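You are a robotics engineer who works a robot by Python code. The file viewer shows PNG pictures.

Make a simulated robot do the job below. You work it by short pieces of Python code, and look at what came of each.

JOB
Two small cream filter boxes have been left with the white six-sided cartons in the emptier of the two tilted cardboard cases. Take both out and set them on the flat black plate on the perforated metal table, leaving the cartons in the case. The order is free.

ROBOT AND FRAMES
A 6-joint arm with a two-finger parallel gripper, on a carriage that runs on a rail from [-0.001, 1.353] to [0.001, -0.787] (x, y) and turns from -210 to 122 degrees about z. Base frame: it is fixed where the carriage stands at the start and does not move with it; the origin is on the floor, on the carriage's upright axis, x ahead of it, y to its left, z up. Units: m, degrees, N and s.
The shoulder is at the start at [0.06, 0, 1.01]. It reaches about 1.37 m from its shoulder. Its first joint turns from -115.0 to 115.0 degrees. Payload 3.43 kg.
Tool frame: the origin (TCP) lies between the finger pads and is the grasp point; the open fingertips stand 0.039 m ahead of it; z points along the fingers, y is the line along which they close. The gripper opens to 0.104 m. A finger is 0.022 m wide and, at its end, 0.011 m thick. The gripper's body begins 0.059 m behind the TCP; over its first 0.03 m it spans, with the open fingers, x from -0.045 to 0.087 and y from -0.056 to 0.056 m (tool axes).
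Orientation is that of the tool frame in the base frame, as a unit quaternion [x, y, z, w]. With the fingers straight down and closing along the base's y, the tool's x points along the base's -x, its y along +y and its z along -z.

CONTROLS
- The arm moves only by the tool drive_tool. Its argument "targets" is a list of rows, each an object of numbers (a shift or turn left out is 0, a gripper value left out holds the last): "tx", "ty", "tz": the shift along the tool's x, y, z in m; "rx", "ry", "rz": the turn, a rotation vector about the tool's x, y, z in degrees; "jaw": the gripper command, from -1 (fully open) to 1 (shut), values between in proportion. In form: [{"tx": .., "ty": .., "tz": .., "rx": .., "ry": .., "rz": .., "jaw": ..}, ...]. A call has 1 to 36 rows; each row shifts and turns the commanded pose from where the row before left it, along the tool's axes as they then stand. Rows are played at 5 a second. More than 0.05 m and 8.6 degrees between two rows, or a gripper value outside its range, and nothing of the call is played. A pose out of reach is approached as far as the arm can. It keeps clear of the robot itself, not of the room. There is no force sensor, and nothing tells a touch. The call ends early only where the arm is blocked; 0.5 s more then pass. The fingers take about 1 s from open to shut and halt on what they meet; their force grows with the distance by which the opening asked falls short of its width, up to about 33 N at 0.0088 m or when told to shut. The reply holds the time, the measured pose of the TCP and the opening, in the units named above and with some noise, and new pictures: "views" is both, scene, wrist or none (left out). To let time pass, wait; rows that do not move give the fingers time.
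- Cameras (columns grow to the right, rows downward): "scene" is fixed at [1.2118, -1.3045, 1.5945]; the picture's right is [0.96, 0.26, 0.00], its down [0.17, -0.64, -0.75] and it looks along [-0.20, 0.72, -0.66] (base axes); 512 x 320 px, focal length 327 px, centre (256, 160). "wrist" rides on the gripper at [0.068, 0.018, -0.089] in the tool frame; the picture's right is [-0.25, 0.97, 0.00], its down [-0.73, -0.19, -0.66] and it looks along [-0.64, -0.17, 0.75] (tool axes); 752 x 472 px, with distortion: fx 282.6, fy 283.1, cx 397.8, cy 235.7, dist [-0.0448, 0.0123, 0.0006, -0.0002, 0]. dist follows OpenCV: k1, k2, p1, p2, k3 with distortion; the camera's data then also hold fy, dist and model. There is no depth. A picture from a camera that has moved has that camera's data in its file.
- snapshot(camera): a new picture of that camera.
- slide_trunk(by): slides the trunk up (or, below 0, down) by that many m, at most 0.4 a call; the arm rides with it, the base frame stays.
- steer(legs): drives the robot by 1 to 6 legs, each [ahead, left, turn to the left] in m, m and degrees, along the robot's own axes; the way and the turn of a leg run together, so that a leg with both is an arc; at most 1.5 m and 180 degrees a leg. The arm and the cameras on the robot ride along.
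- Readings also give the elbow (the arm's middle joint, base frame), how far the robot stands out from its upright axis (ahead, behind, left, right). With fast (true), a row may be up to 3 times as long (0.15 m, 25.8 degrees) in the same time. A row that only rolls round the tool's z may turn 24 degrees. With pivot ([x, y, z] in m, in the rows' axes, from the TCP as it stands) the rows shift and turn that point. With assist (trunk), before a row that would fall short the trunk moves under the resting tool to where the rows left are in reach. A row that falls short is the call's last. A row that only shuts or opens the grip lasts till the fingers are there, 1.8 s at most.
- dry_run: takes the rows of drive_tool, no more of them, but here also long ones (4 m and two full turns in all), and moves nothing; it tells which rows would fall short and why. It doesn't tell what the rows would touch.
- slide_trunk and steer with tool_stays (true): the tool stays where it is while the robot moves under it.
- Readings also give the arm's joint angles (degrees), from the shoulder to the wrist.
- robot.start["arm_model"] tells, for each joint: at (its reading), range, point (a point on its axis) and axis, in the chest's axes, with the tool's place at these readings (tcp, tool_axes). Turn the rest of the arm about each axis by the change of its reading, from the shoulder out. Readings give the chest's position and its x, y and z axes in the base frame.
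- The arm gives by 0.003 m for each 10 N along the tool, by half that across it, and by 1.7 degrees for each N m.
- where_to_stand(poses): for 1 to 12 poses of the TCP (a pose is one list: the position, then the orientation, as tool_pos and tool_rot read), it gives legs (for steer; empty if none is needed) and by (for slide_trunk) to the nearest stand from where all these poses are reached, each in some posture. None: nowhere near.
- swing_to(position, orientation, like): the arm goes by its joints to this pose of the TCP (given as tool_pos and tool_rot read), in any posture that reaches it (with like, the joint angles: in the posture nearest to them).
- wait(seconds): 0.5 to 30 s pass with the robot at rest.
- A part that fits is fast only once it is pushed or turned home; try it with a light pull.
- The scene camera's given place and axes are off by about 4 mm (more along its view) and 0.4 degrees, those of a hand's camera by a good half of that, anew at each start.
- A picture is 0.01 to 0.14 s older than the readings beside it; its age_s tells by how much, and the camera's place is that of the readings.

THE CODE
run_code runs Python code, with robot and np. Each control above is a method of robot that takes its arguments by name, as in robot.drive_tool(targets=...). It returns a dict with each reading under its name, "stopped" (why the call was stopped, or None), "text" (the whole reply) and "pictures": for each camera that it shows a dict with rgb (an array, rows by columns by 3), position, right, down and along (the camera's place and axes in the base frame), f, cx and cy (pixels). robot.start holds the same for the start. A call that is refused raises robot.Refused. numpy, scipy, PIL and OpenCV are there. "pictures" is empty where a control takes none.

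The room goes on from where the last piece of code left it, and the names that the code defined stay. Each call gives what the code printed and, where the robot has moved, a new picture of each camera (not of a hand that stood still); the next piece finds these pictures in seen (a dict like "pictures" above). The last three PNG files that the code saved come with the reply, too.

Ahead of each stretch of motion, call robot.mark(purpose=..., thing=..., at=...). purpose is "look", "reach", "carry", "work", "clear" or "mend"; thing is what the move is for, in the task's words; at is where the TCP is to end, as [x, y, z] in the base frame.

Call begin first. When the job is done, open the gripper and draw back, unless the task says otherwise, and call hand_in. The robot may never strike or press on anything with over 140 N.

Request:
begin()

```text
The code runs in /workdir/runs/start0.
time: 0.0
tool_pos: [0.6972, -0.2445, 1.1768]
tool_rot: [0.0, 1.0, 0.0, 0.0]
opening: 0.1039
joint angles: [21.0, 21.1, 0.0, 106.8, 0.0, 52.1, -21.0]
elbow: [0.333, -0.1041, 1.6353]
trunk travel left (down, up): [-0.625, 0.365]
robot x, y, heading: [-0.0001, -0.0002, 0.2]
stands out: [0.768, 0.308, 1.583, 1.017]
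chest position: [0.0002, 0.0002, 1.0092]
chest axes: [[1.0, 0.0, 0.0], [0.0, 1.0, 0.0], [0.0, 0.0, 1.0]]
at 0 s; pictures: scene, wrist
```

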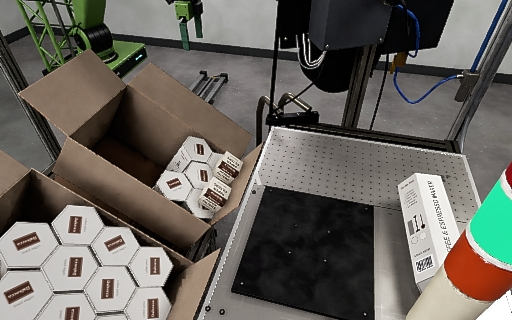

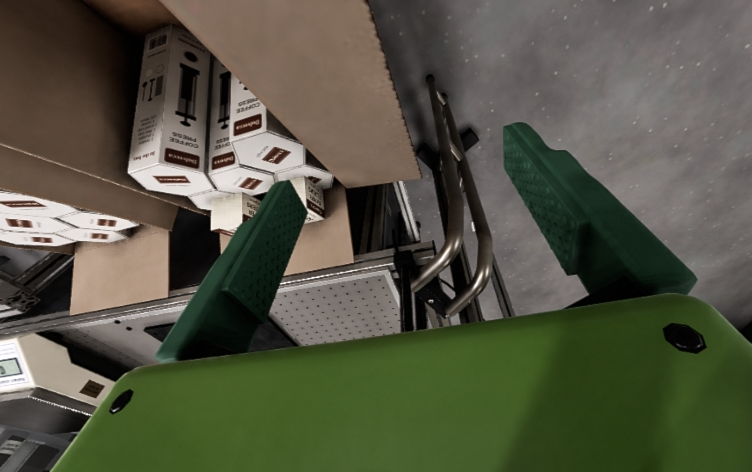

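```python
from PIL import Image
import cv2
s=robot.start
for k,v in s.items():
    if k not in('pictures','text'): print(k,v)
for c,p in s['pictures'].items():
    print(c,{k:v for k,v in p.items() if k!='rgb'})
sc=s['pictures']['scene']['rgb']; wr=s['pictures']['wrist']['rgb']
Image.fromarray(sc).resize((1536,960),Image.LANCZOS).save('sc.png')
Image.fromarray(sc[120:240,140:270]).resize((1170,1080),Image.BICUBIC).save('sc2.png')
Image.fromarray(wr[0:300,100:400]).resize((1200,1200),Image.BICUBIC).save('wr2.png')
```

```text
stopped None
time 0.0
tool_pos [0.6972, -0.2445, 1.1768]
tool_rot [0.0, 1.0, 0.0, 0.0]
opening 0.1039
joint angles [21.0, 21.1, 0.0, 106.8, 0.0, 52.1, -21.0]
elbow [0.333, -0.1041, 1.6353]
trunk travel left (down, up) [-0.625, 0.365]
robot x, y, heading [-0.0001, -0.0002, 0.2]
stands out [0.768, 0.308, 1.583, 1.017]
chest position [0.0002, 0.0002, 1.0092]
chest axes [[1.0, 0.0, 0.0], [0.0, 1.0, 0.0], [0.0, 0.0, 1.0]]
arm_model {'at': [20.96, 21.1, 0.0, 106.84, -0.01, 52.06, -20.95], 'range': [[-112.0, 112.0], [-18.0, 155.0], [0.0, 0.0], [2.0, 147.0], [-164.0, 164.0], [-115.0, 115.0], [-172.0, 172.0]], 'point': [[0.06, 0.0, -0.1], [0.06, 0.0, 0.0], [0.1296, -0.0266, 0.1931], [0.3324, -0.1043, 0.627], [0.4674, -0.156, 0.5731], [0.6978, -0.2443, 0.3808], [0.6978, -0.2443, 0.3108]], 'axis': [[0.0, 0.0, -1.0], [0.3577, 0.9338, 0.0], [0.0, 0.0, 0.0], [0.3577, 0.9338, 0.0], [0.7365, -0.2821, -0.6148], [0.3576, 0.9339, -0.0001], [0.0, -0.0001, -1.0]], 'slides': [False, False, False, False, False, False, False], 'tcp': [0.6978, -0.2443, 0.1663], 'tool_axes': [[-1.0, 0.0, 0.0], [0.0, 1.0, -0.0001], [0.0, -0.0001, -1.0]]}
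scene {'position': array([ 1.2118, -1.3045,  1.5945]), 'right': array([0.9645, 0.264 , 0.    ]), 'down': array([ 0.1743, -0.6367, -0.7512]), 'along': array([-0.1983,  0.7245, -0.6601]), 'f': 326.6, 'cx': 256.0, 'cy': 160.0, 'age_s': 0.079}
wrist {'position': array([ 0.6293, -0.2264,  1.2655]), 'right': array([ 2.532e-01,  9.674e-01, -5.000e-04]), 'down': array([ 0.73  , -0.1907,  0.6563]), 'along': array([ 0.6348, -0.1665, -0.7545]), 'f': 282.6, 'cx': 397.8, 'cy': 235.7, 'fy': 283.1, 'dist': array([-0.0448,  0.0123,  0.0006, -0.0002,  0.    ]), 'model': 'radial', 'age_s': 0.049}
at 0 s; pictures: sc.png, sc2.png, wr2.png
```

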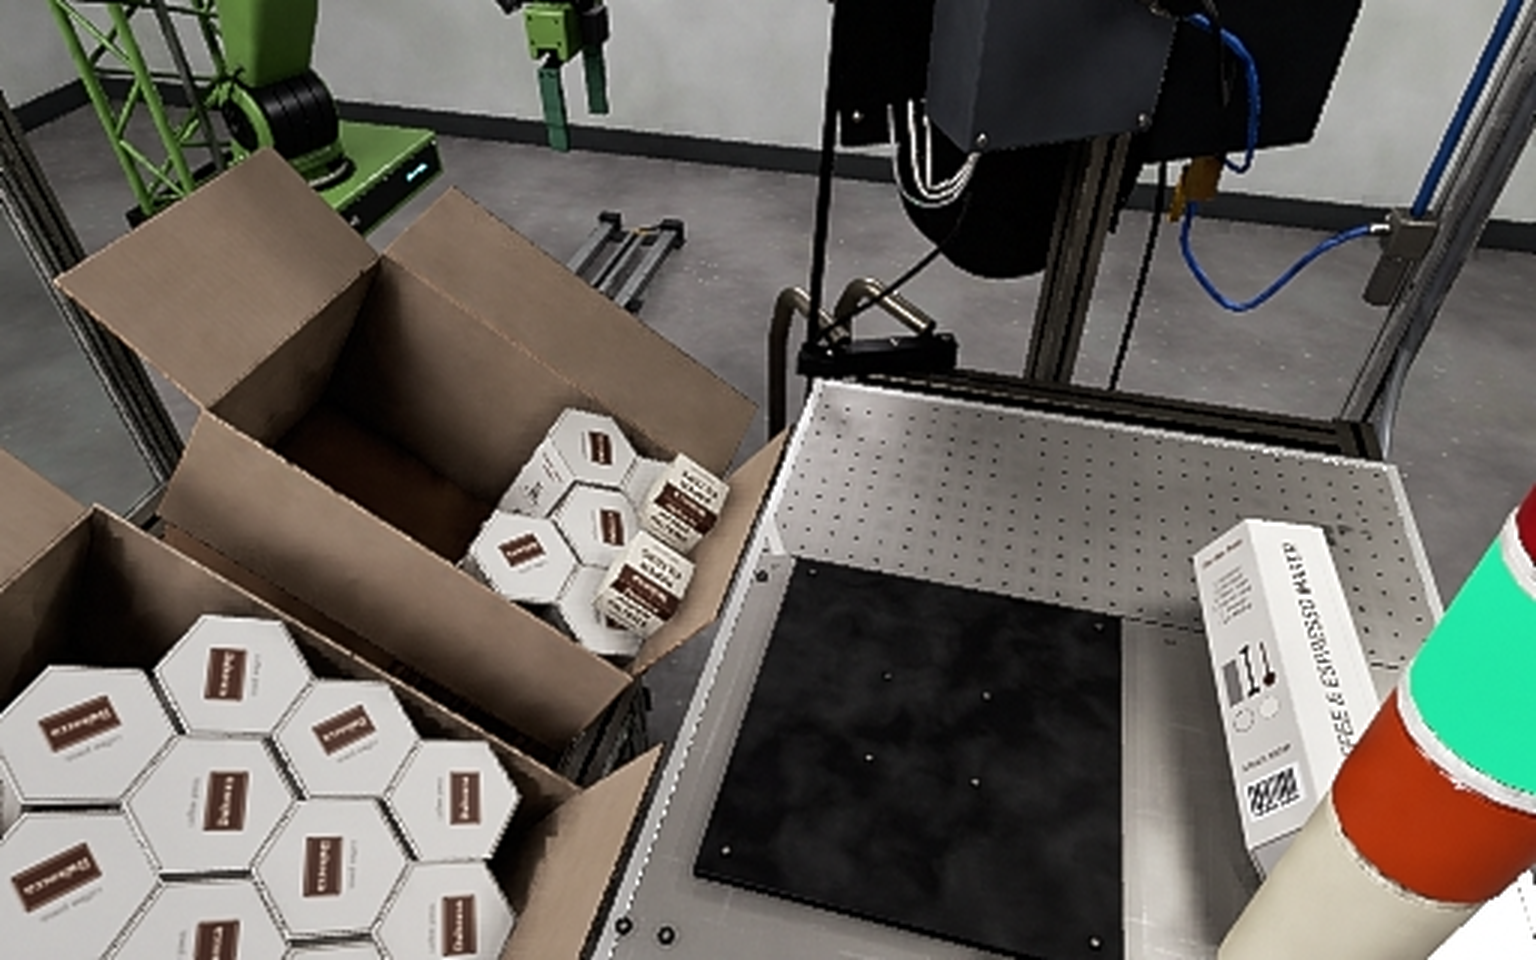

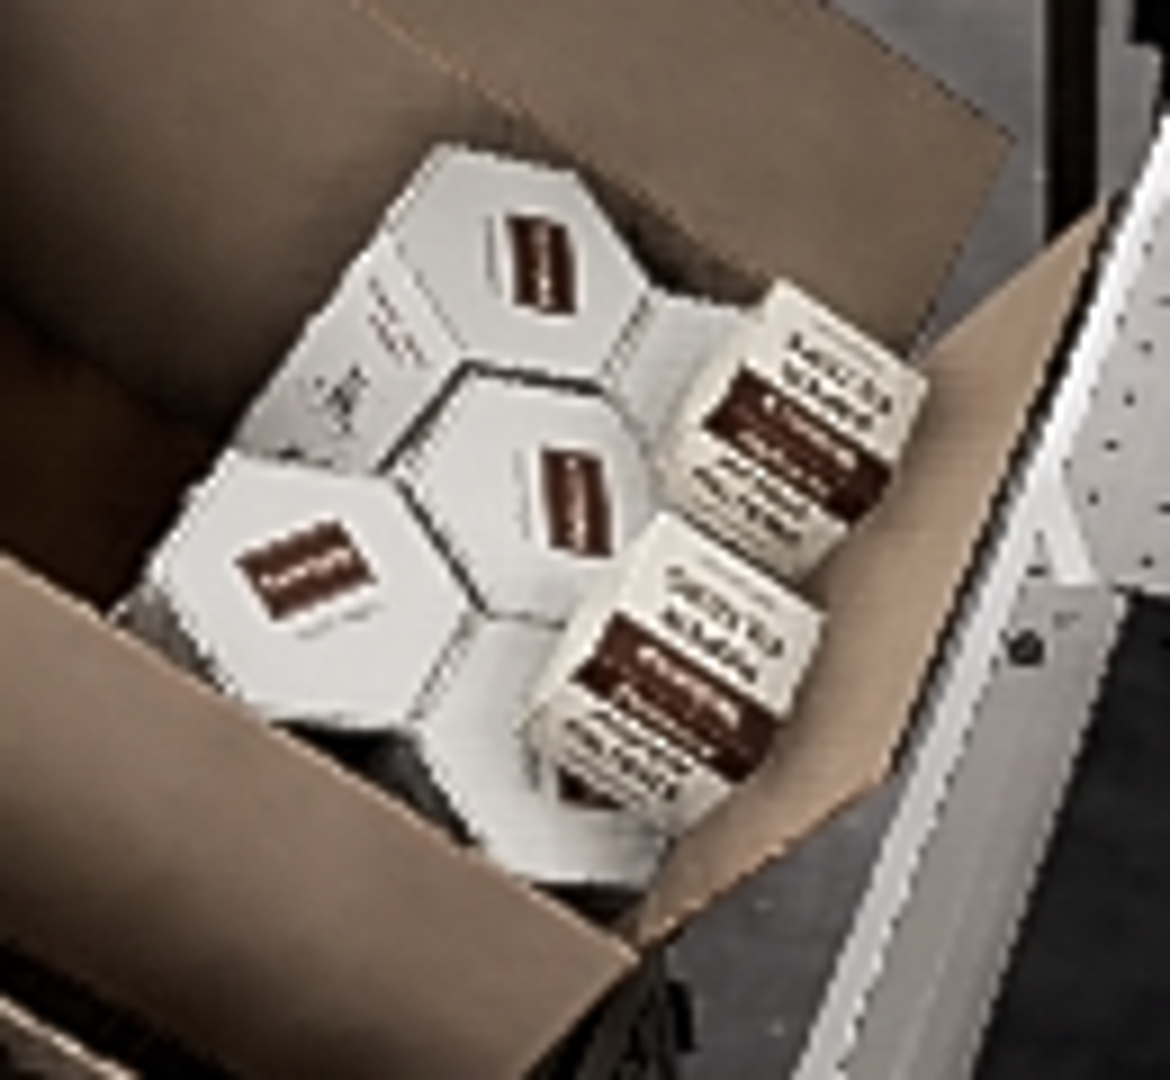

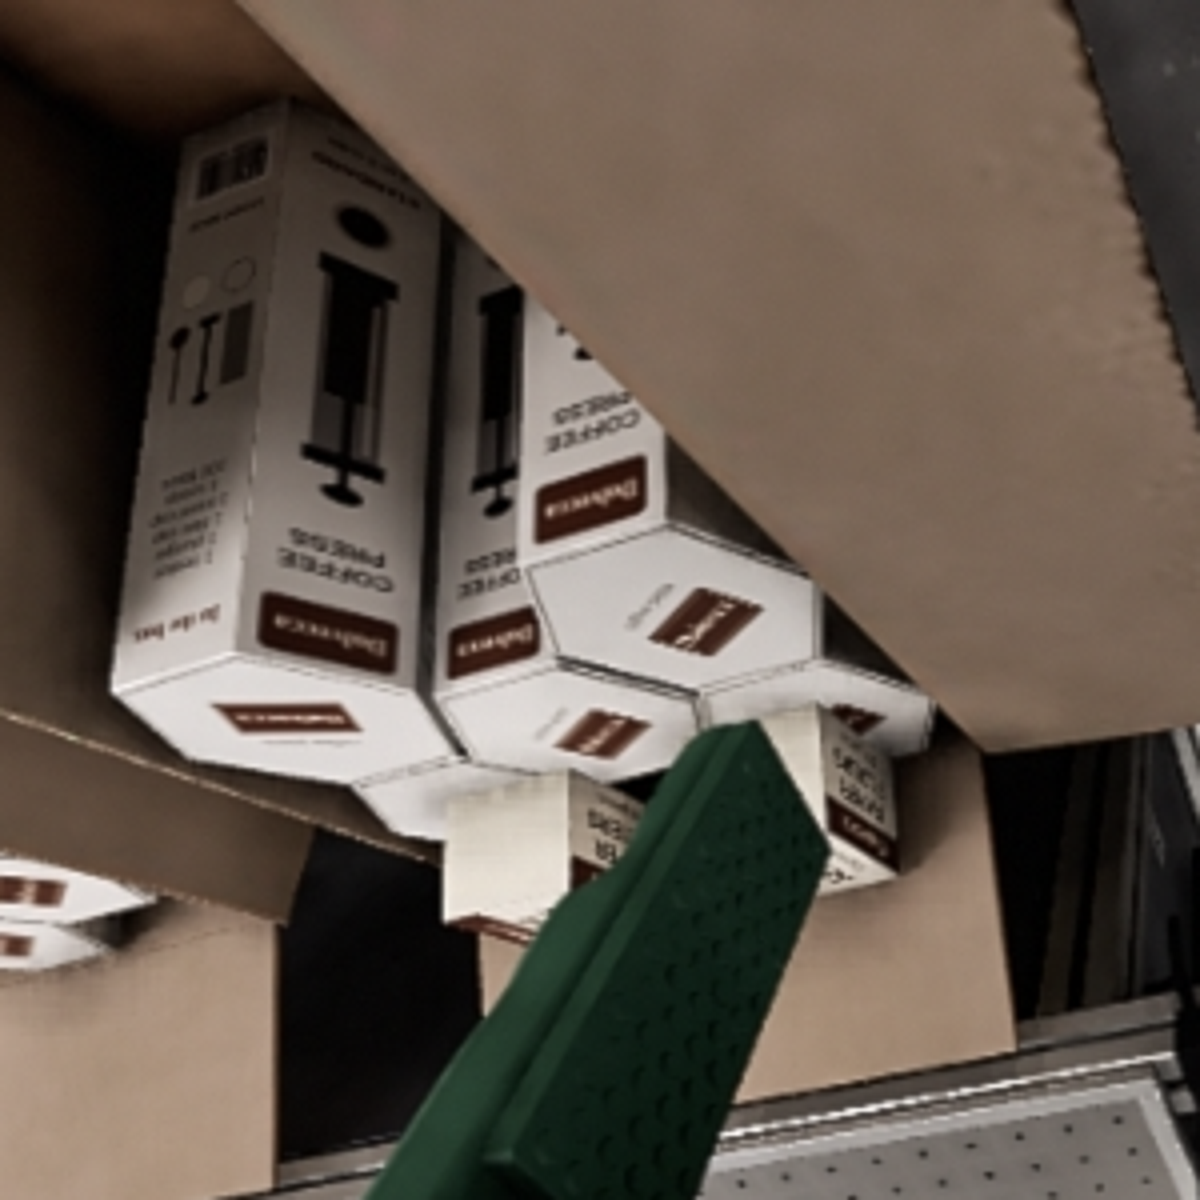

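```python
from scipy.spatial.transform import Rotation as Rot
def ray(p,u,v):
    if 'dist' in p and p.get('dist') is not None:
        K=np.array([[p['f'],0,p['cx']],[0,p.get('fy',p['f']),p['cy']],[0,0,1]])
        x,y=cv2.undistortPoints(np.array([[[u,v]]],float),K,np.array(p['dist'],float))[0,0]
    else:
        x=(u-p['cx'])/p['f']; y=(v-p['cy'])/p['f']
    d=x*np.array(p['right'])+y*np.array(p['down'])+np.array(p['along'])
    return np.array(p['position'],float),d/np.linalg.norm(d)
def proj(p,X):
    X=np.atleast_2d(X)-np.array(p['position'])
    c=np.stack([X@p['right'],X@p['down'],X@p['along']],1)
    x=c[:,0]/c[:,2]; y=c[:,1]/c[:,2]
    if 'dist' in p and p.get('dist') is not None:
        k1,k2,p1,p2,k3=p['dist']; r2=x*x+y*y; f=1+k1*r2+k2*r2**2+k3*r2**3
        x,y=x*f+2*p1*x*y+p2*(r2+2*x*x), y*f+p1*(r2+2*y*y)+2*p2*x*y
    return np.stack([p['f']*x+p['cx'],p.get('fy',p['f'])*y+p['cy']],1)
def tri(*rays):
    A=np.zeros((3,3));b=np.zeros(3)
    for o,d in rays:
        M=np.eye(3)-np.outer(d,d);A+=M;b+=M@o
    X=np.linalg.solve(A,b)
    return X,[float(np.linalg.norm(np.cross(X-o,d))) for o,d in rays]
def onplane(r,P,n):
    o,d=r; return o+d*((np.array(P)-o)@n)/(d@n)
S0=s['pictures']['scene'];W0=s['pictures']['wrist']
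np.set_printoptions(precision=4,suppress=True)
sS=lambda u,v:ray(S0,140+u/9,120+v/9)
wW=lambda u,v:ray(W0,100+u/4-.5,v/4-.5)
pts={'labA':((543,265),(707,622)),'labB':((577,503),(603,735)),'labC':((305,572),(287,718)),
'A1':((440,148),(667,525)),'A2':((572,172),(812,578)),'A3':((650,290),(815,658)),'A4':((605,385),(698,692)),'A5':((468,362),(558,655)),'A6':((388,235),(527,570)),
'C1':((228,450),(415,690)),'C2':((145,575),(233,655)),'C3':((378,472),(465,757)),'flapfar':((1015,138),(985,752)),'flap2':((1110,200),(1015,1050)),
'box2tr':((928,375),(900,875)),}
P={}
for k,(a,b) in pts.items():
    P[k],e=tri(sS(*a),wW(*b)); print(k,P[k],np.round(e,4))
# average several still pictures to cut the grain
def avg(cam,n=8):
    ps=[robot.snapshot(camera=cam)['pictures'][cam] for i in range(n)]
    p=dict(ps[-1]); p['rgb']=np.mean([q['rgb'].astype(float) for q in ps],0).round().astype(np.uint8)
    for k in('position','right','down','along'): p[k]=np.mean([q[k] for q in ps],0)
    return p
Sa=avg('scene');Wa=avg('wrist')
Image.fromarray(Sa['rgb'][140:230,180:260]).resize((1120,1260),Image.BICUBIC).save('sc2.png')
Image.fromarray(Wa['rgb'][160:260,190:350]).resize((1440,900),Image.BICUBIC).save('wr2.png')
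print(Wa['position'],robot.snapshot(camera='scene')['time'] if 'time' in robot.snapshot(camera='scene') else '')
```

```text
labA [ 0.7723 -0.4689  0.8357] [0.0001 0.0001]
labB [ 0.8215 -0.5646  0.8031] [0.0006 0.0006]
labC [ 0.761  -0.6623  0.8448] [0.0013 0.0013]
A1 [ 0.7232 -0.4459  0.8686] [0.0016 0.0016]
A2 [ 0.7643 -0.4159  0.8422] [0.0003 0.0003]
A3 [ 0.8077 -0.4453  0.8113] [0.0005 0.0005]
A4 [ 0.8103 -0.5047  0.81  ] [0.0004 0.0004]
A5 [ 0.7683 -0.5351  0.8384] [0.0004 0.0004]
A6 [ 0.7254 -0.5042  0.8687] [0. 0.]
C1 [ 0.7383 -0.6091  0.8528] [0.0277 0.0277]
C2 [ 0.7196 -0.6736  0.8426] [0.0127 0.0127]
C3 [ 0.7823 -0.605   0.8491] [0.0157 0.0157]
flapfar [ 0.9021 -0.3673  0.8331] [0.0419 0.0419]
flap2 [ 0.9976 -0.4158  0.8773] [0.0024 0.0024]
box2tr [ 0.9321 -0.461   0.8064] [0.0003 0.0003]
[ 0.6293 -0.2264  1.2655]
at 0 s; pictures: sc2.png, wr2.png
```

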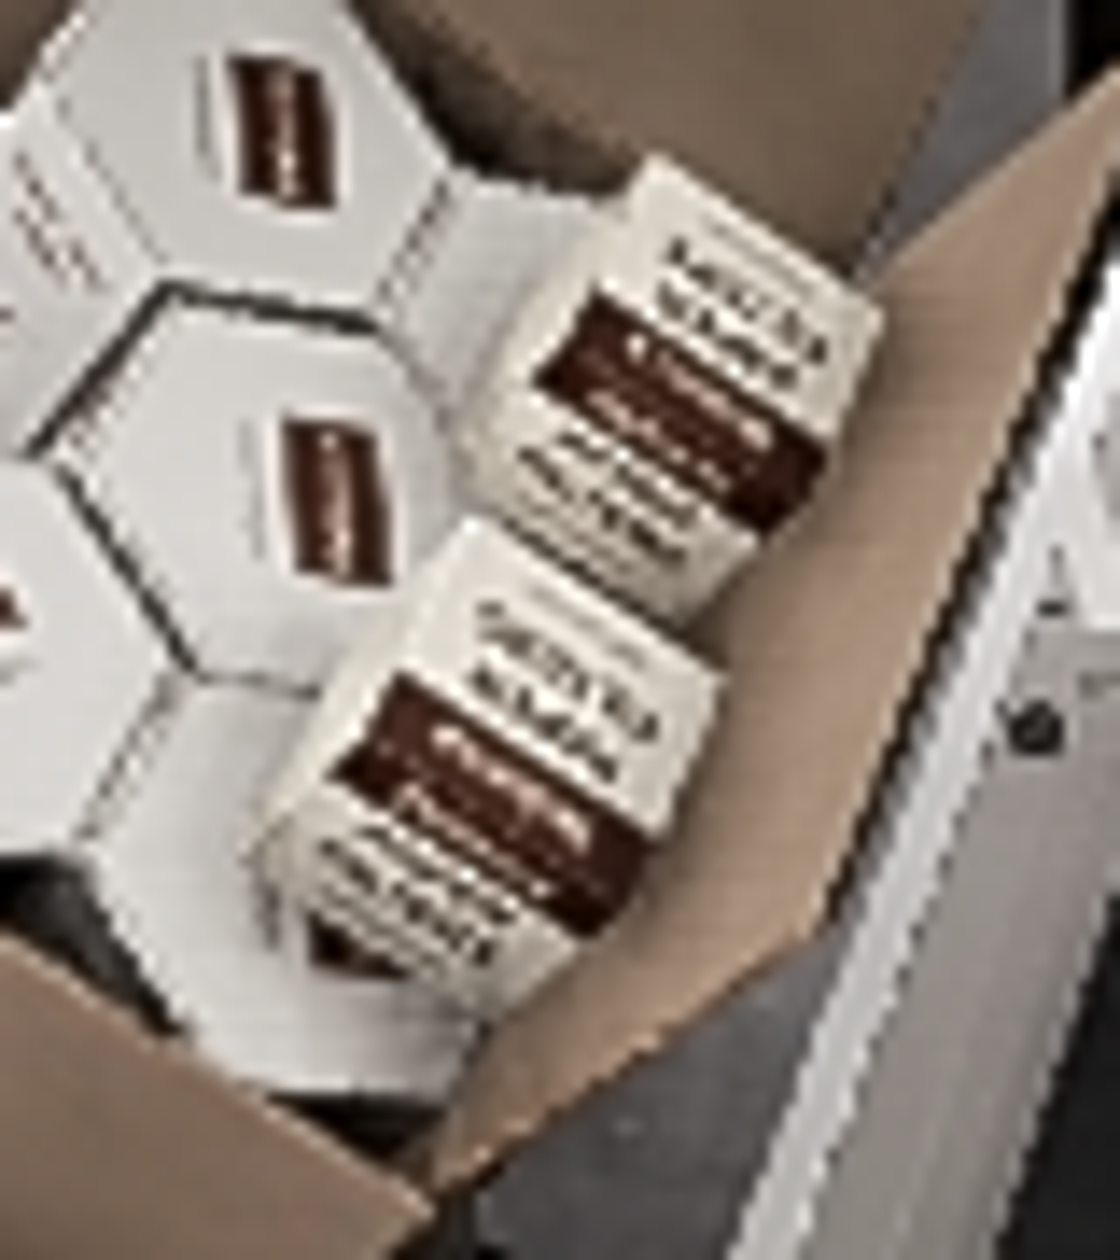

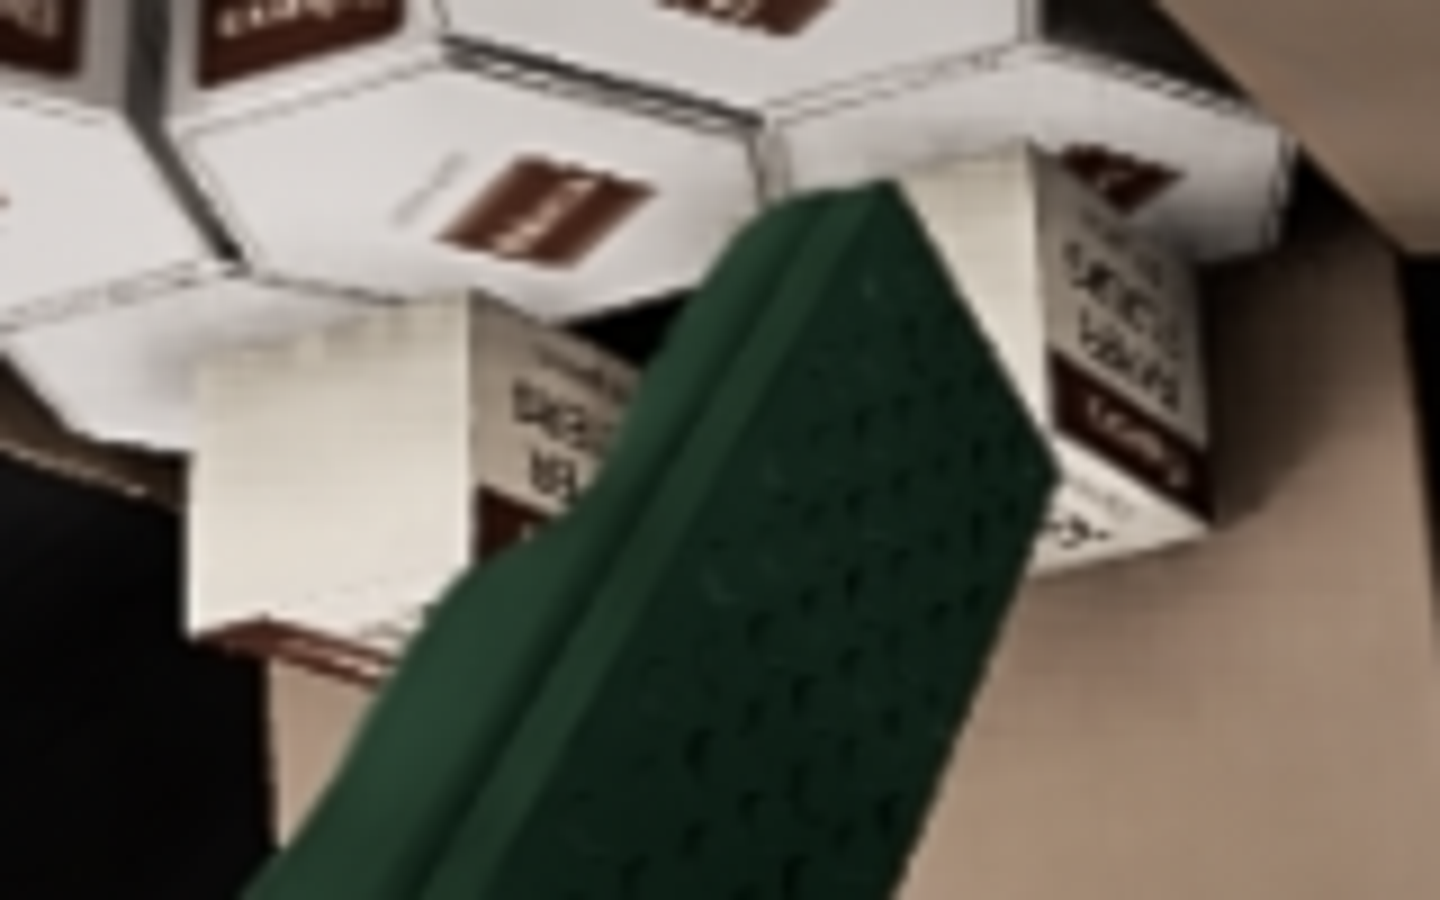

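```python
from scipy.optimize import least_squares
A=np.array([P[k] for k in('A1','A2','A3','A4','A5','A6','labA','labB','labC')])
c0=A.mean(0);n=np.linalg.svd(A-c0)[2][2];n*=np.sign(n[2]);print('plane',c0,n,np.degrees(np.arccos(n[2])),(A-c0)@n)
sp=lambda u,v:np.array([180+u/14,140+v/14]);wp=lambda u,v:np.array([190+u/9-.5,160+v/9-.5])
# corner signs: (downslope, y, up)
obs={0:[(S0,(-1,1,1),sp(470,520)),(S0,(1,1,1),sp(728,680)),(S0,(1,-1,1),sp(630,895)),(S0,(-1,-1,1),sp(365,735)),(S0,(-1,-1,-1),sp(255,860)),
 (W0,(-1,-1,-1),wp(190,365)),(W0,(-1,1,-1),wp(470,290)),(W0,(-1,-1,1),wp(190,640))],
1:[(S0,(-1,1,1),sp(655,155)),(S0,(1,1,1),sp(885,315)),(S0,(1,-1,1),sp(795,500)),(S0,(-1,-1,1),sp(565,345)),(S0,(-1,-1,-1),sp(465,465)),
 (W0,(-1,1,-1),wp(1030,145)),(W0,(1,1,1),wp(1215,525)),(W0,(1,1,-1),wp(1195,262))]}
def res(x):
    r=[]
    for i in(0,1):
        R=Rot.from_rotvec(x[6*i+3:6*i+6]).as_matrix()
        for p,sg,uv in obs[i]:
            r+=list(proj(p,x[6*i:6*i+3]+R@(np.array(sg)*x[12:15]/2))[0]-uv)
    return np.array(r)
x0=np.r_[0.88,-0.6,0.8,0,0.6,0,0.88,-0.5,0.8,0,0.6,0,.06,.06,.06]
f=least_squares(res,x0);print(f.x,np.round(f.fun,1))
for i in(0,1):
    print(f.x[6*i:6*i+3],'\n',Rot.from_rotvec(f.x[6*i+3:6*i+6]).as_matrix(),(f.x[6*i:6*i+3]-c0)@n)
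Image.fromarray(Sa['rgb'][100:320,190:420]).resize((1150,1100),Image.BICUBIC).save('sc2.png')
Image.fromarray(Wa['rgb'][200:400,60:460]).resize((1600,800),Image.BICUBIC).save('wr2.png')
```

```text
plane [ 0.7727 -0.5052  0.8359] [0.5641 0.0043 0.8257] 34.34142838386802 [-0.0006  0.0009 -0.0002 -0.0001 -0.0005  0.0005 -0.0002  0.0002  0.0001]
[ 0.8869 -0.6365  0.7991 -0.0279  0.5878  0.0147  0.8851 -0.4981  0.798
  0.0224  0.6251  0.0259  0.0713  0.0717  0.0646] [-0.  -0.2 -0.7  0.1 -0.4  0.3 -0.3 -0.3 -1.3  0.4  1.   0.8 -0.1  0.2
  0.3  0.1  0.3  0.1 -0.2 -0.2  0.6  0.2  0.3 -0.1 -1.4  0.2  0.  -0.2
  0.   0.   0.1  0.3]
[ 0.8869 -0.6365  0.7991] 
 [[ 0.8321 -0.0218  0.5542]
 [ 0.0059  0.9995  0.0305]
 [-0.5546 -0.0221  0.8318]] 0.03354426918585947
[ 0.8851 -0.4981  0.798 ] 
 [[ 0.8106 -0.0175  0.5854]
 [ 0.0311  0.9994 -0.0131]
 [-0.5848  0.0288  0.8107]] 0.03220201609839491
at 0 s; pictures: sc2.png, wr2.png
```

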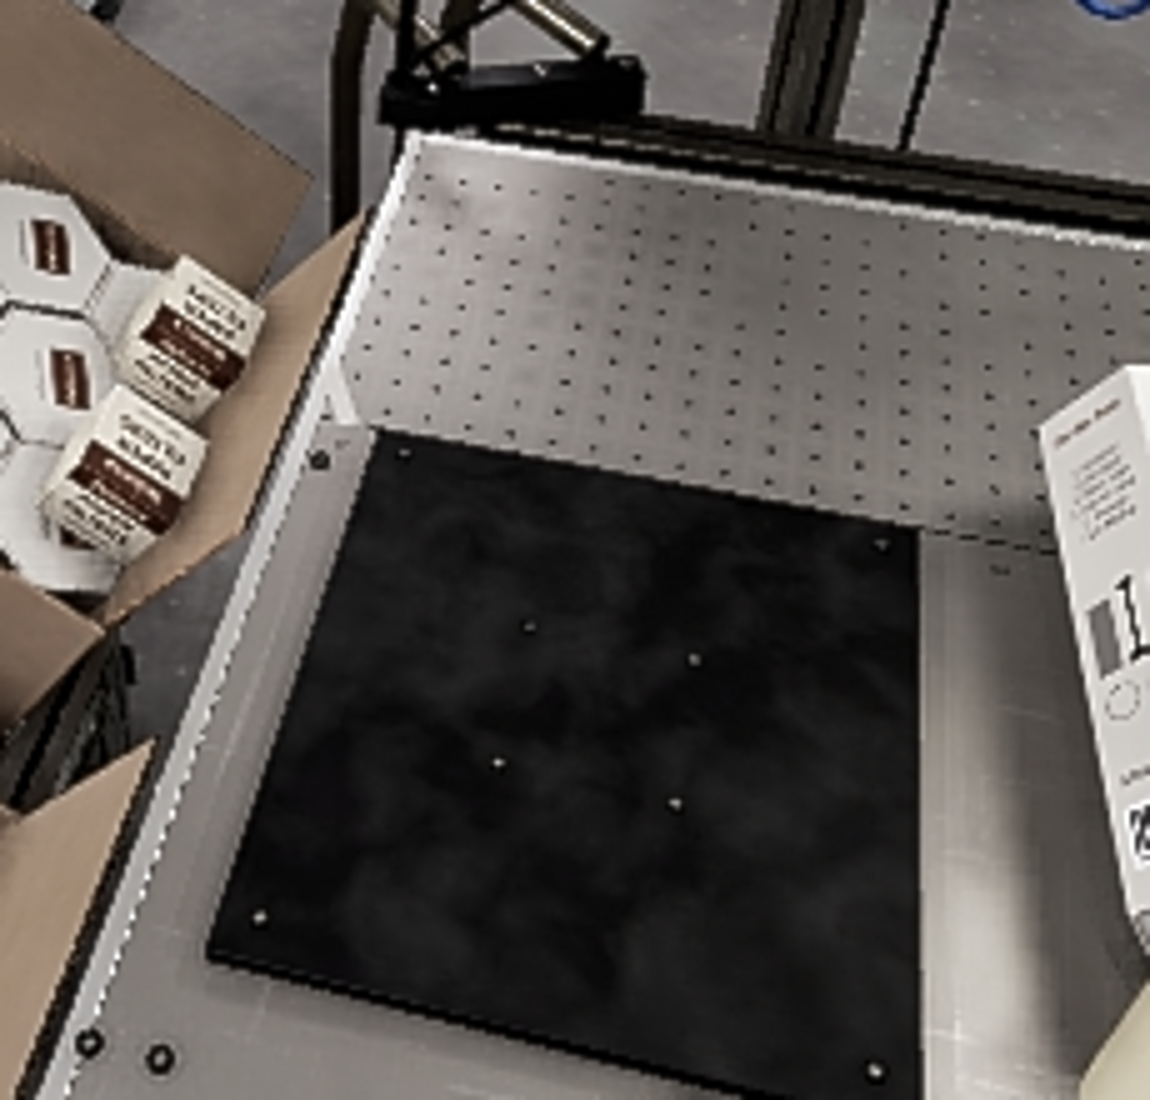

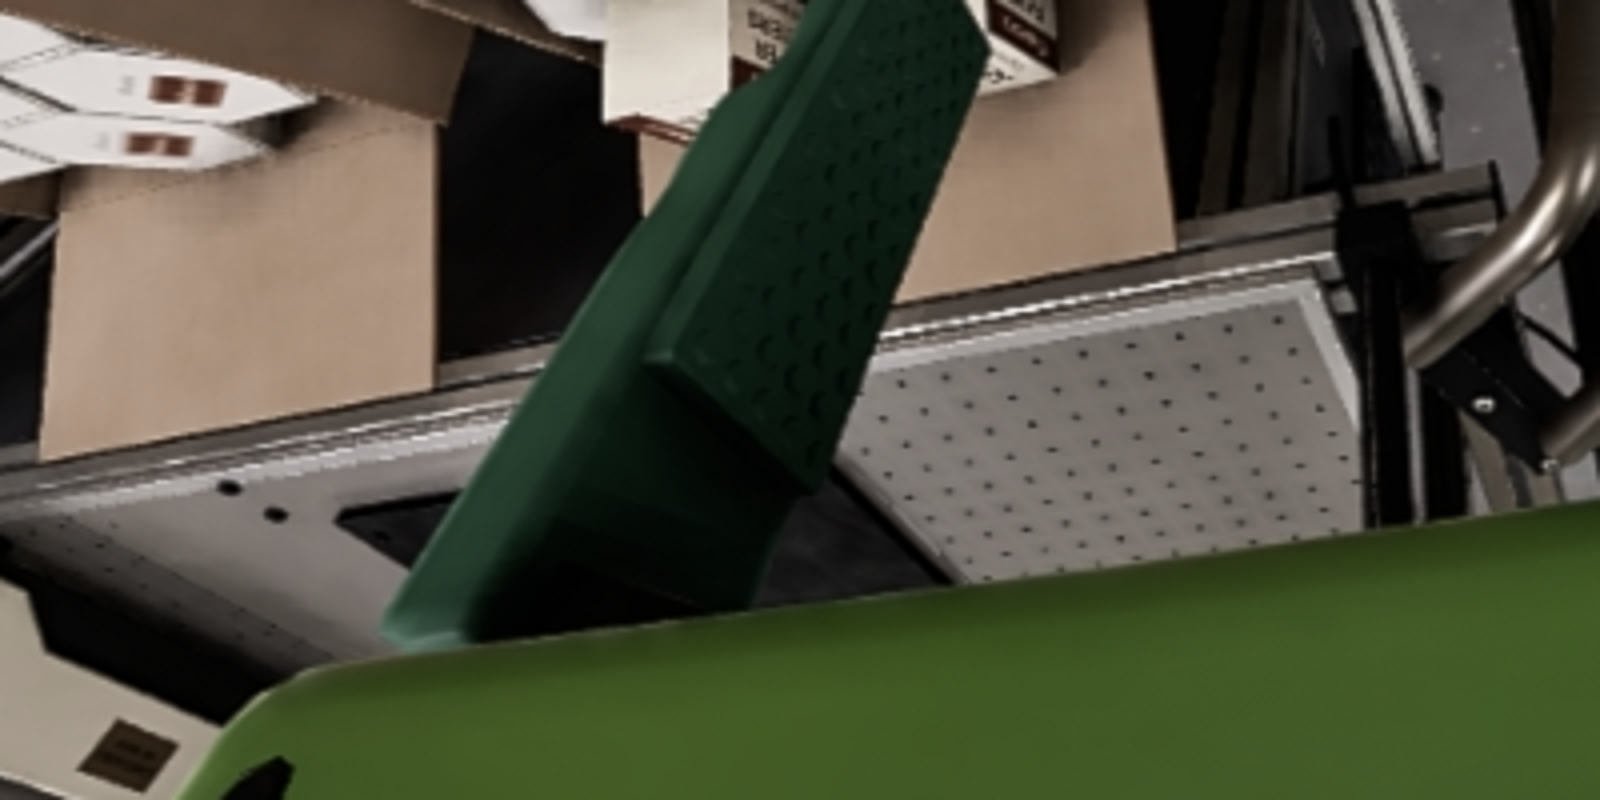

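```python
s5=lambda u,v:ray(S0,190+u/5,100+v/5)
w4=lambda u,v:ray(W0,60+u/4-.5,200+v/4-.5)
for k,(a,b) in {'plateNL':((208,945),(338,518)),'bolt1':((90,1043),(230,488)),'bolt2':((160,1058),(276,514)),'tabFL':((412,135),(1312,265)),'screw':((260,917),(381,535)),
 'flap2b':((362,212),(1177,250)),'flapB':((153,742),(437,386)),'hole':((428,177),(1278,320))}.items():
    X,e=tri(s5(*a),w4(*b));print(k,X,np.round(e,4))
for z in(0.88,0.89,0.9):
    print(z,[onplane(s5(*uv),[0,0,z],np.array([0,0,1.])) for uv in[(208,945),(377,430),(920,527),(260,917),(404,454),(882,543),(876,1070),(530,626),(694,659),(498,763),(675,803)]])
Image.fromarray(Sa['rgb'][0:170,0:260]).resize((1560,1020),Image.BICUBIC).save('sc2.png')
g=(255*(Sa['rgb'][0:170,240:512]/255.)**0.55).astype(np.uint8)
Image.fromarray(g).resize((1632,1020),Image.BICUBIC).save('sc.png')
g=(255*(Wa['rgb']/255.)**0.6).astype(np.uint8)
Image.fromarray(g).resize((1504,944),Image.BICUBIC).save('wr2.png')
```

```text
plateNL [ 1.0656 -0.9812  0.9096] [0.0023 0.0023]
bolt1 [ 1.0297 -1.0323  0.9031] [0.0024 0.0024]
bolt2 [ 1.0604 -1.0304  0.903 ] [0.0024 0.0024]
tabFL [ 1.0108 -0.346   0.8953] [0.0012 0.0012]
screw [ 1.0844 -0.9643  0.9127] [0.0022 0.0022]
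flap2b [ 0.9958 -0.4155  0.8772] [0.0043 0.0043]
flapB [ 0.9997 -0.8697  0.8776] [0.0002 0.0002]
hole [ 1.0373 -0.3778  0.8924] [0.0078 0.0078]
0.88 [array([ 1.0613, -0.966 ,  0.88  ]), array([ 1.0563, -0.6282,  0.88  ]), array([ 1.3748, -0.621 ,  0.88  ]), array([ 1.0803, -0.9468,  0.88  ]), array([ 1.0768, -0.6433,  0.88  ]), array([ 1.354, -0.639,  0.88 ]), array([ 1.3572, -0.9434,  0.88  ]), array([ 1.1718, -0.7491,  0.88  ]), array([ 1.2594, -0.7475,  0.88  ]), array([ 1.1712, -0.8371,  0.88  ]), array([ 1.2592, -0.8363,  0.88  ])]
0.89 [array([ 1.0634, -0.9707,  0.89  ]), array([ 1.0585, -0.6377,  0.89  ]), array([ 1.3725, -0.6305,  0.89  ]), array([ 1.0821, -0.9518,  0.89  ]), array([ 1.0786, -0.6526,  0.89  ]), array([ 1.3521, -0.6483,  0.89  ]), array([ 1.3551, -0.9485,  0.89  ]), array([ 1.1723, -0.7568,  0.89  ]), array([ 1.2588, -0.7553,  0.89  ]), array([ 1.1717, -0.8436,  0.89  ]), array([ 1.2585, -0.8429,  0.89  ])]
0.9 [array([ 1.0655, -0.9755,  0.9   ]), array([ 1.0607, -0.6471,  0.9   ]), array([ 1.3702, -0.6401,  0.9   ]), array([ 1.0839, -0.9568,  0.9   ]), array([ 1.0805, -0.6618,  0.9   ]), array([ 1.3501, -0.6576,  0.9   ]), array([ 1.3531, -0.9536,  0.9   ]), array([ 1.1729, -0.7646,  0.9   ]), array([ 1.2581, -0.7631,  0.9   ]), array([ 1.1723, -0.8502,  0.9   ]), array([ 1.2579, -0.8494,  0.9   ])]
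at 0 s; pictures: sc2.png, sc.png, wr2.png
```

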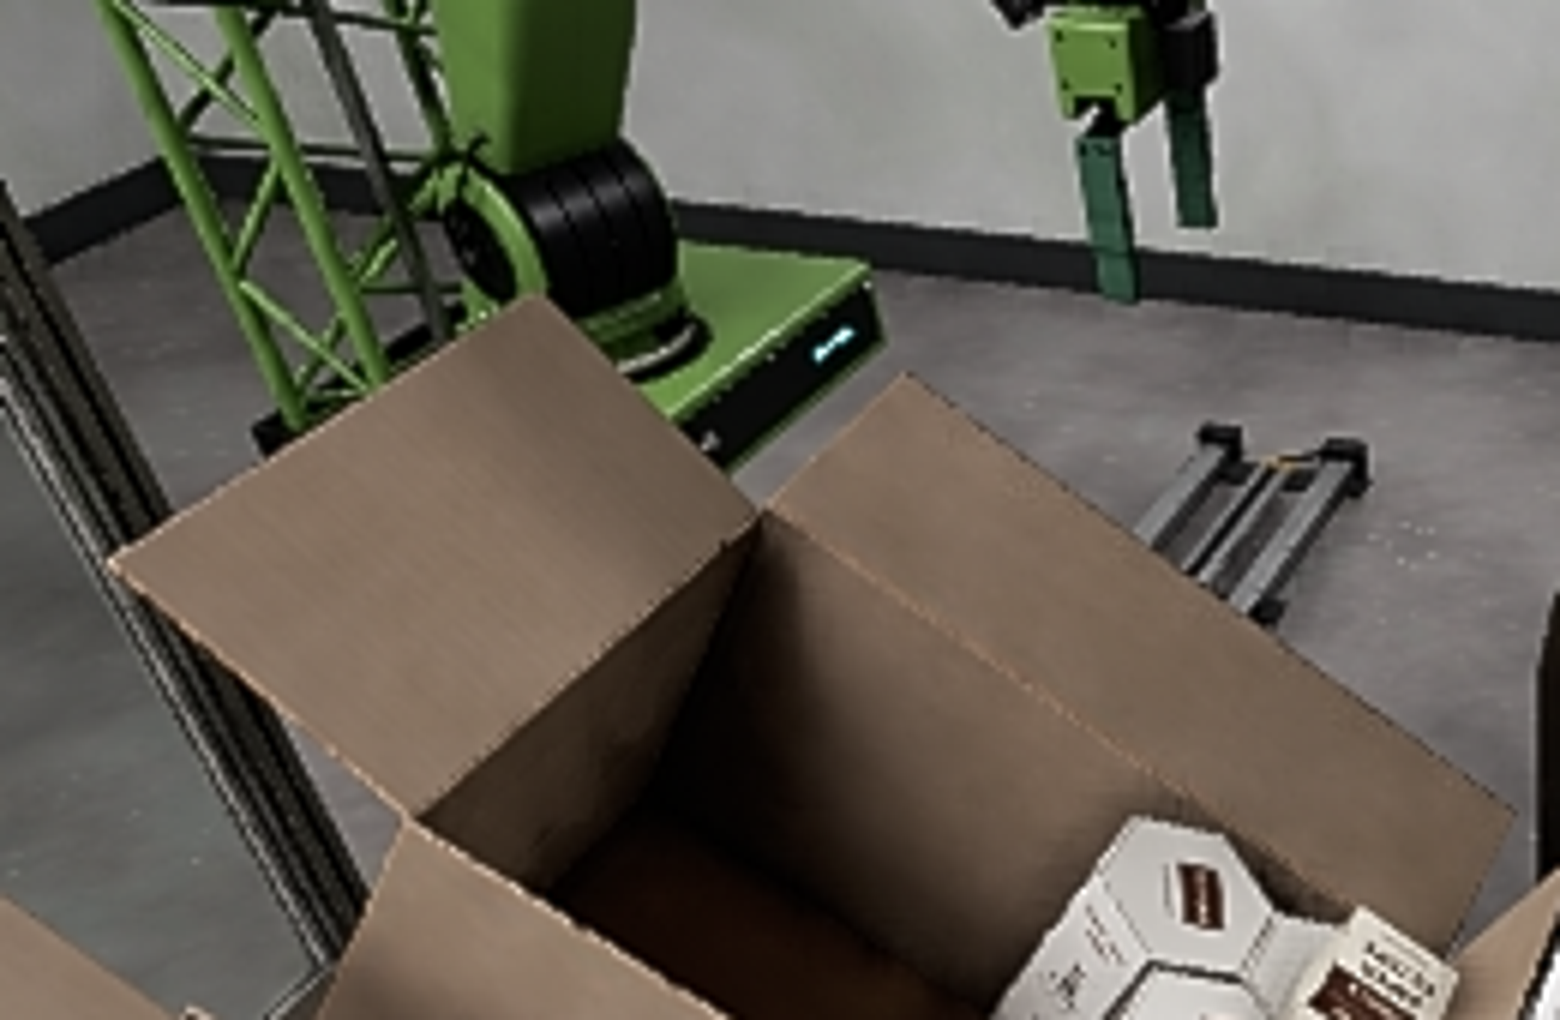

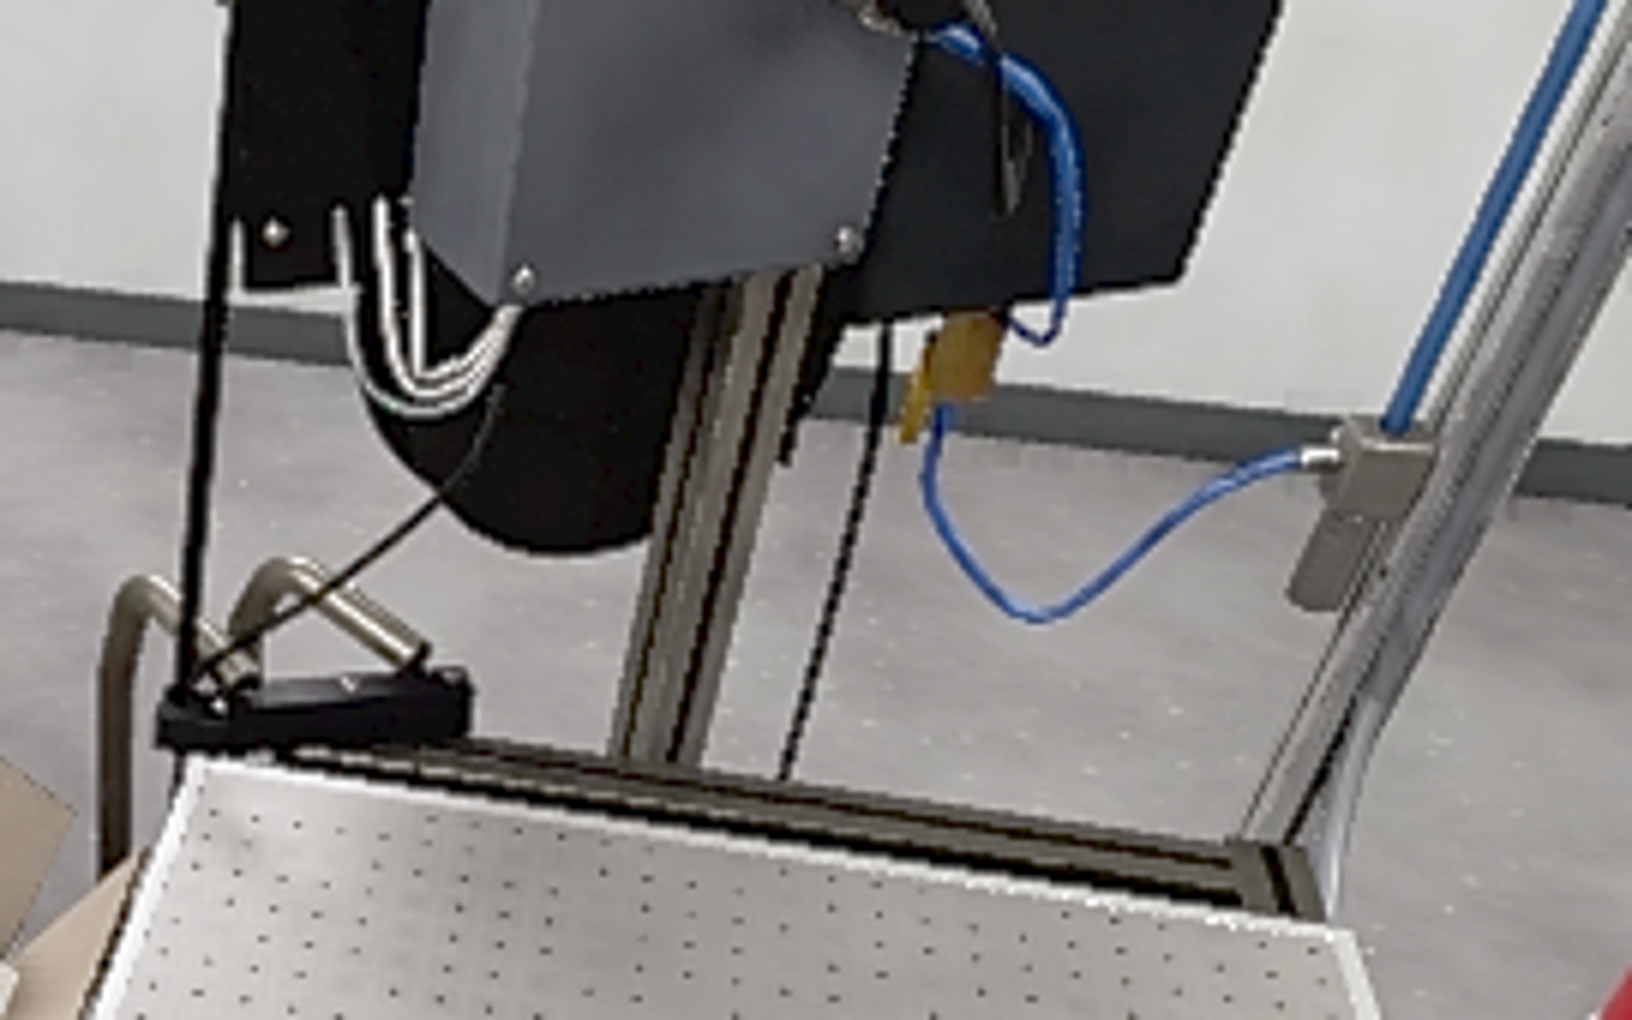

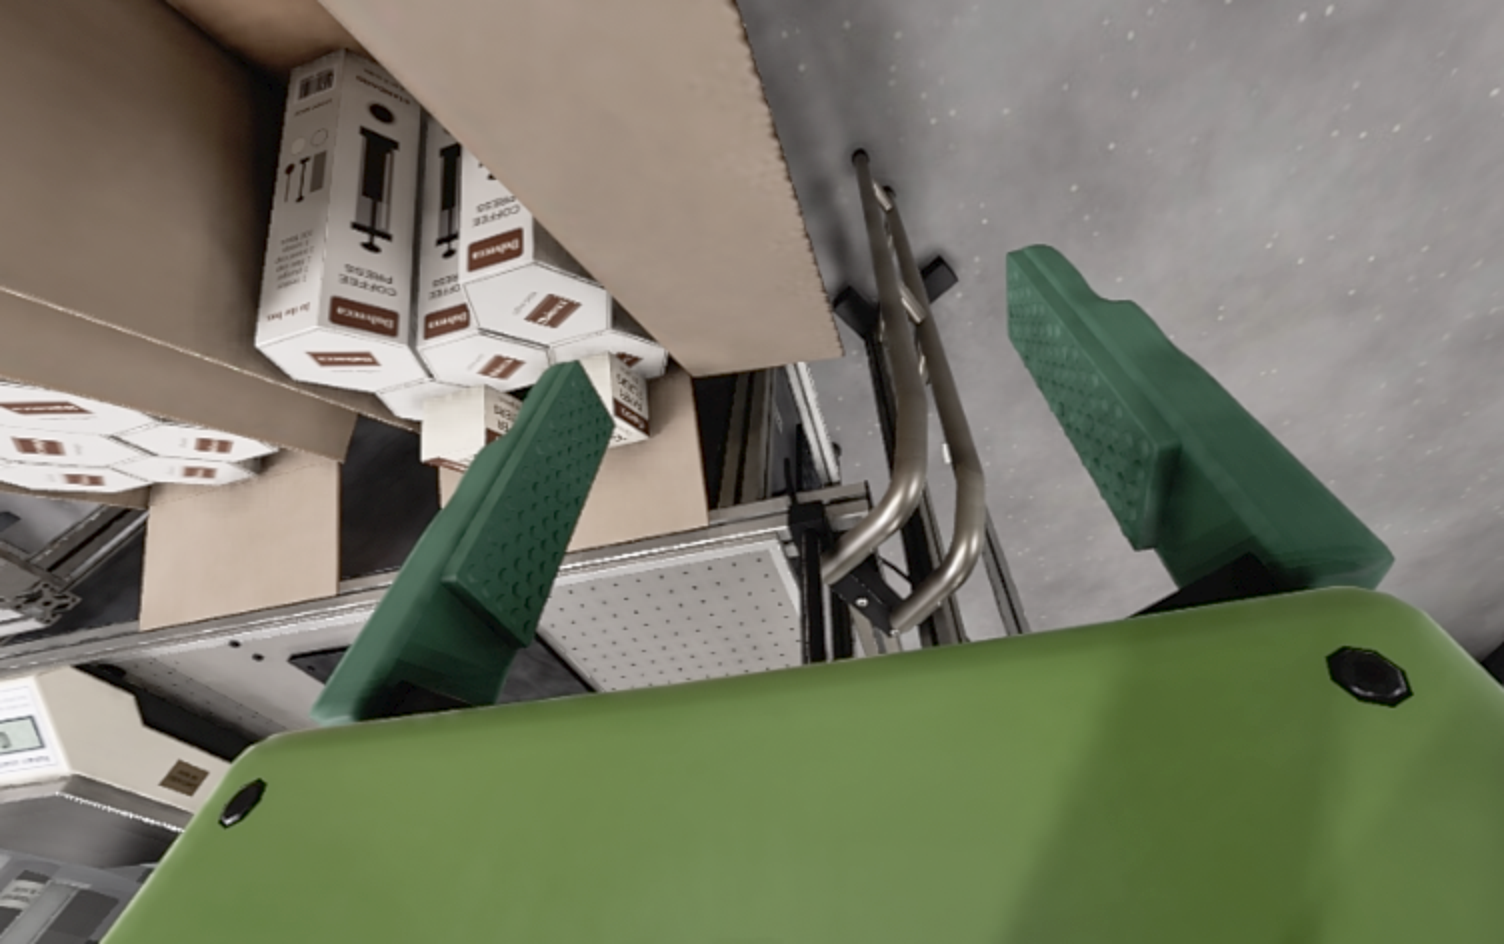

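```python
s6=lambda u,v:ray(S0,u/6,v/6)
Y=np.array([0,1.,0]);Z=np.array([0,0,1.])
dv=np.cross(Y,n);dv/=np.linalg.norm(dv);print('dv',dv)
def cs(X):return np.array([(X-c0)@dv,X[1],(X-c0)@n])
for k,uv,y in[('rim far up',(765,512),-0.415),('rim near up',(412,820),-0.72),('flap up far',(535,295),-0.415),('flap up near',(108,565),-0.72),('side flap up',(905,372),-0.33),('side flap low',(1518,812),-0.33)]:
    X=onplane(s6(*uv),[0,y,0],Y);print(k,X,cs(X))
X,e=tri(s6(1518,812),ray(W0,843/2,357/2));print('far side flap low corner',X,e,cs(X))
X,e=tri(s5(105,625),ray(W0,443/2,440/2));print('rim near low ~',X,e,cs(X))
X=onplane(s5(105,625),c0,n);print('rim near low on plane',X,cs(X))
X=onplane(s6(412,820),c0,n);print('rim near up on plane',X,cs(X))
X=onplane(s6(765,512),c0,n);print('rim far up on plane',X,cs(X))
for uv in[(0,180),(165,500),(368,890),(0,395),(150,680),(320,965)]:
    o,d=s6(*uv);print(uv,np.degrees(np.arctan2(d[1],d[0])),d/np.hypot(d[0],d[1]))
for z in(.8,.85,.9):print('shelf',onplane(s6(870,262),[0,0,z],Z),onplane(s6(668,415),[0,0,z],Z))
g=(255*(Sa['rgb'][20:190,0:90]/255.)**0.6).astype(np.uint8)
Image.fromarray(g).resize((720,1360),Image.BICUBIC).save('sc2.png')
def pose(p,tilt,yaw=0):
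    R=Rot.from_euler('z',yaw,degrees=True)*Rot.from_euler('y',180+tilt,degrees=True)
    return list(map(float,p))+list(map(float,R.as_quat()))
print(Rot.from_quat(pose([0,0,0],20)[3:]).as_matrix())
for ps in([pose([.885,-.498,.80],17),pose([.887,-.6365,.80],17),pose([1.14,-.73,.945],-17),pose([1.14,-.85,.945],-17)],
          [pose([.885,-.498,.80],10),pose([.887,-.6365,.80],10),pose([1.13,-.72,.945],-24),pose([1.23,-.72,.945],-24)]):
    print(robot.where_to_stand(poses=ps))
```

```text
dv [ 0.8257  0.     -0.5641]
rim far up [ 0.4948 -0.415   1.0275] [-0.3376 -0.415   0.0019]
rim near up [ 0.4899 -0.72    1.0215] [-0.3382 -0.72   -0.0072]
flap up far [ 0.3837 -0.415   1.1472] [-0.4968 -0.415   0.038 ]
flap up near [ 0.3832 -0.72    1.1443] [-0.4956 -0.72    0.0341]
side flap up [ 0.5534 -0.33    1.0845] [-0.3213 -0.33    0.0823]
side flap low [ 0.933  -0.33    0.8311] [ 0.1351 -0.33    0.0872]
far side flap low corner [ 0.9116 -0.2527  0.7711] [0.0007860489881981337, 0.0007860489881979175] [ 0.1512 -0.2527  0.026 ]
rim near low ~ [ 0.9064 -0.7222  0.7561] [0.0018552436321023187, 0.0018552436321024764] [ 0.1554 -0.7222  0.0087]
rim near low on plane [ 0.902  -0.7179  0.7486] [ 0.156  -0.7179  0.    ]
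rim near up on plane [ 0.4958 -0.7248  1.0261] [-0.3359 -0.7248 -0.    ]
rim far up on plane [ 0.4932 -0.4131  1.0263] [-0.3382 -0.4131 -0.    ]
(0, 180) 143.01436322521116 [-0.7988  0.6016 -0.2818]
(165, 500) 142.9800014453418 [-0.7984  0.6021 -0.4226]
(368, 890) 142.87996284682555 [-0.7974  0.6035 -0.6479]
(0, 395) 145.08651205562728 [-0.82    0.5723 -0.362 ]
(150, 680) 145.22160144566223 [-0.8214  0.5704 -0.5015]
(320, 965) 144.9307225264075 [-0.8185  0.5746 -0.6804]
shelf [0.0213 0.4394 0.8   ] [0.0249 0.0772 0.8   ]
shelf [0.0962 0.3296 0.85  ] [ 0.0996 -0.0097  0.85  ]
shelf [0.1711 0.2199 0.9   ] [ 0.1743 -0.0967  0.9   ]
[[-0.9397  0.     -0.342 ]
 [ 0.      1.      0.    ]
 [ 0.342   0.     -0.9397]]
{'stopped': None, 'text': 'legs: [[0.0005, -0.5991, 0.0]]\nby: 0.0', 'legs': [[0.0005, -0.5991, 0.0]], 'by': 0.0, 'pictures': {}}
{'stopped': None, 'text': 'legs: [[0.0005, -0.5991, 0.0]]\nby: 0.1', 'legs': [[0.0005, -0.5991, 0.0]], 'by': 0.1, 'pictures': {}}
at 0 s; pictures: scene, wrist, sc2.png
```

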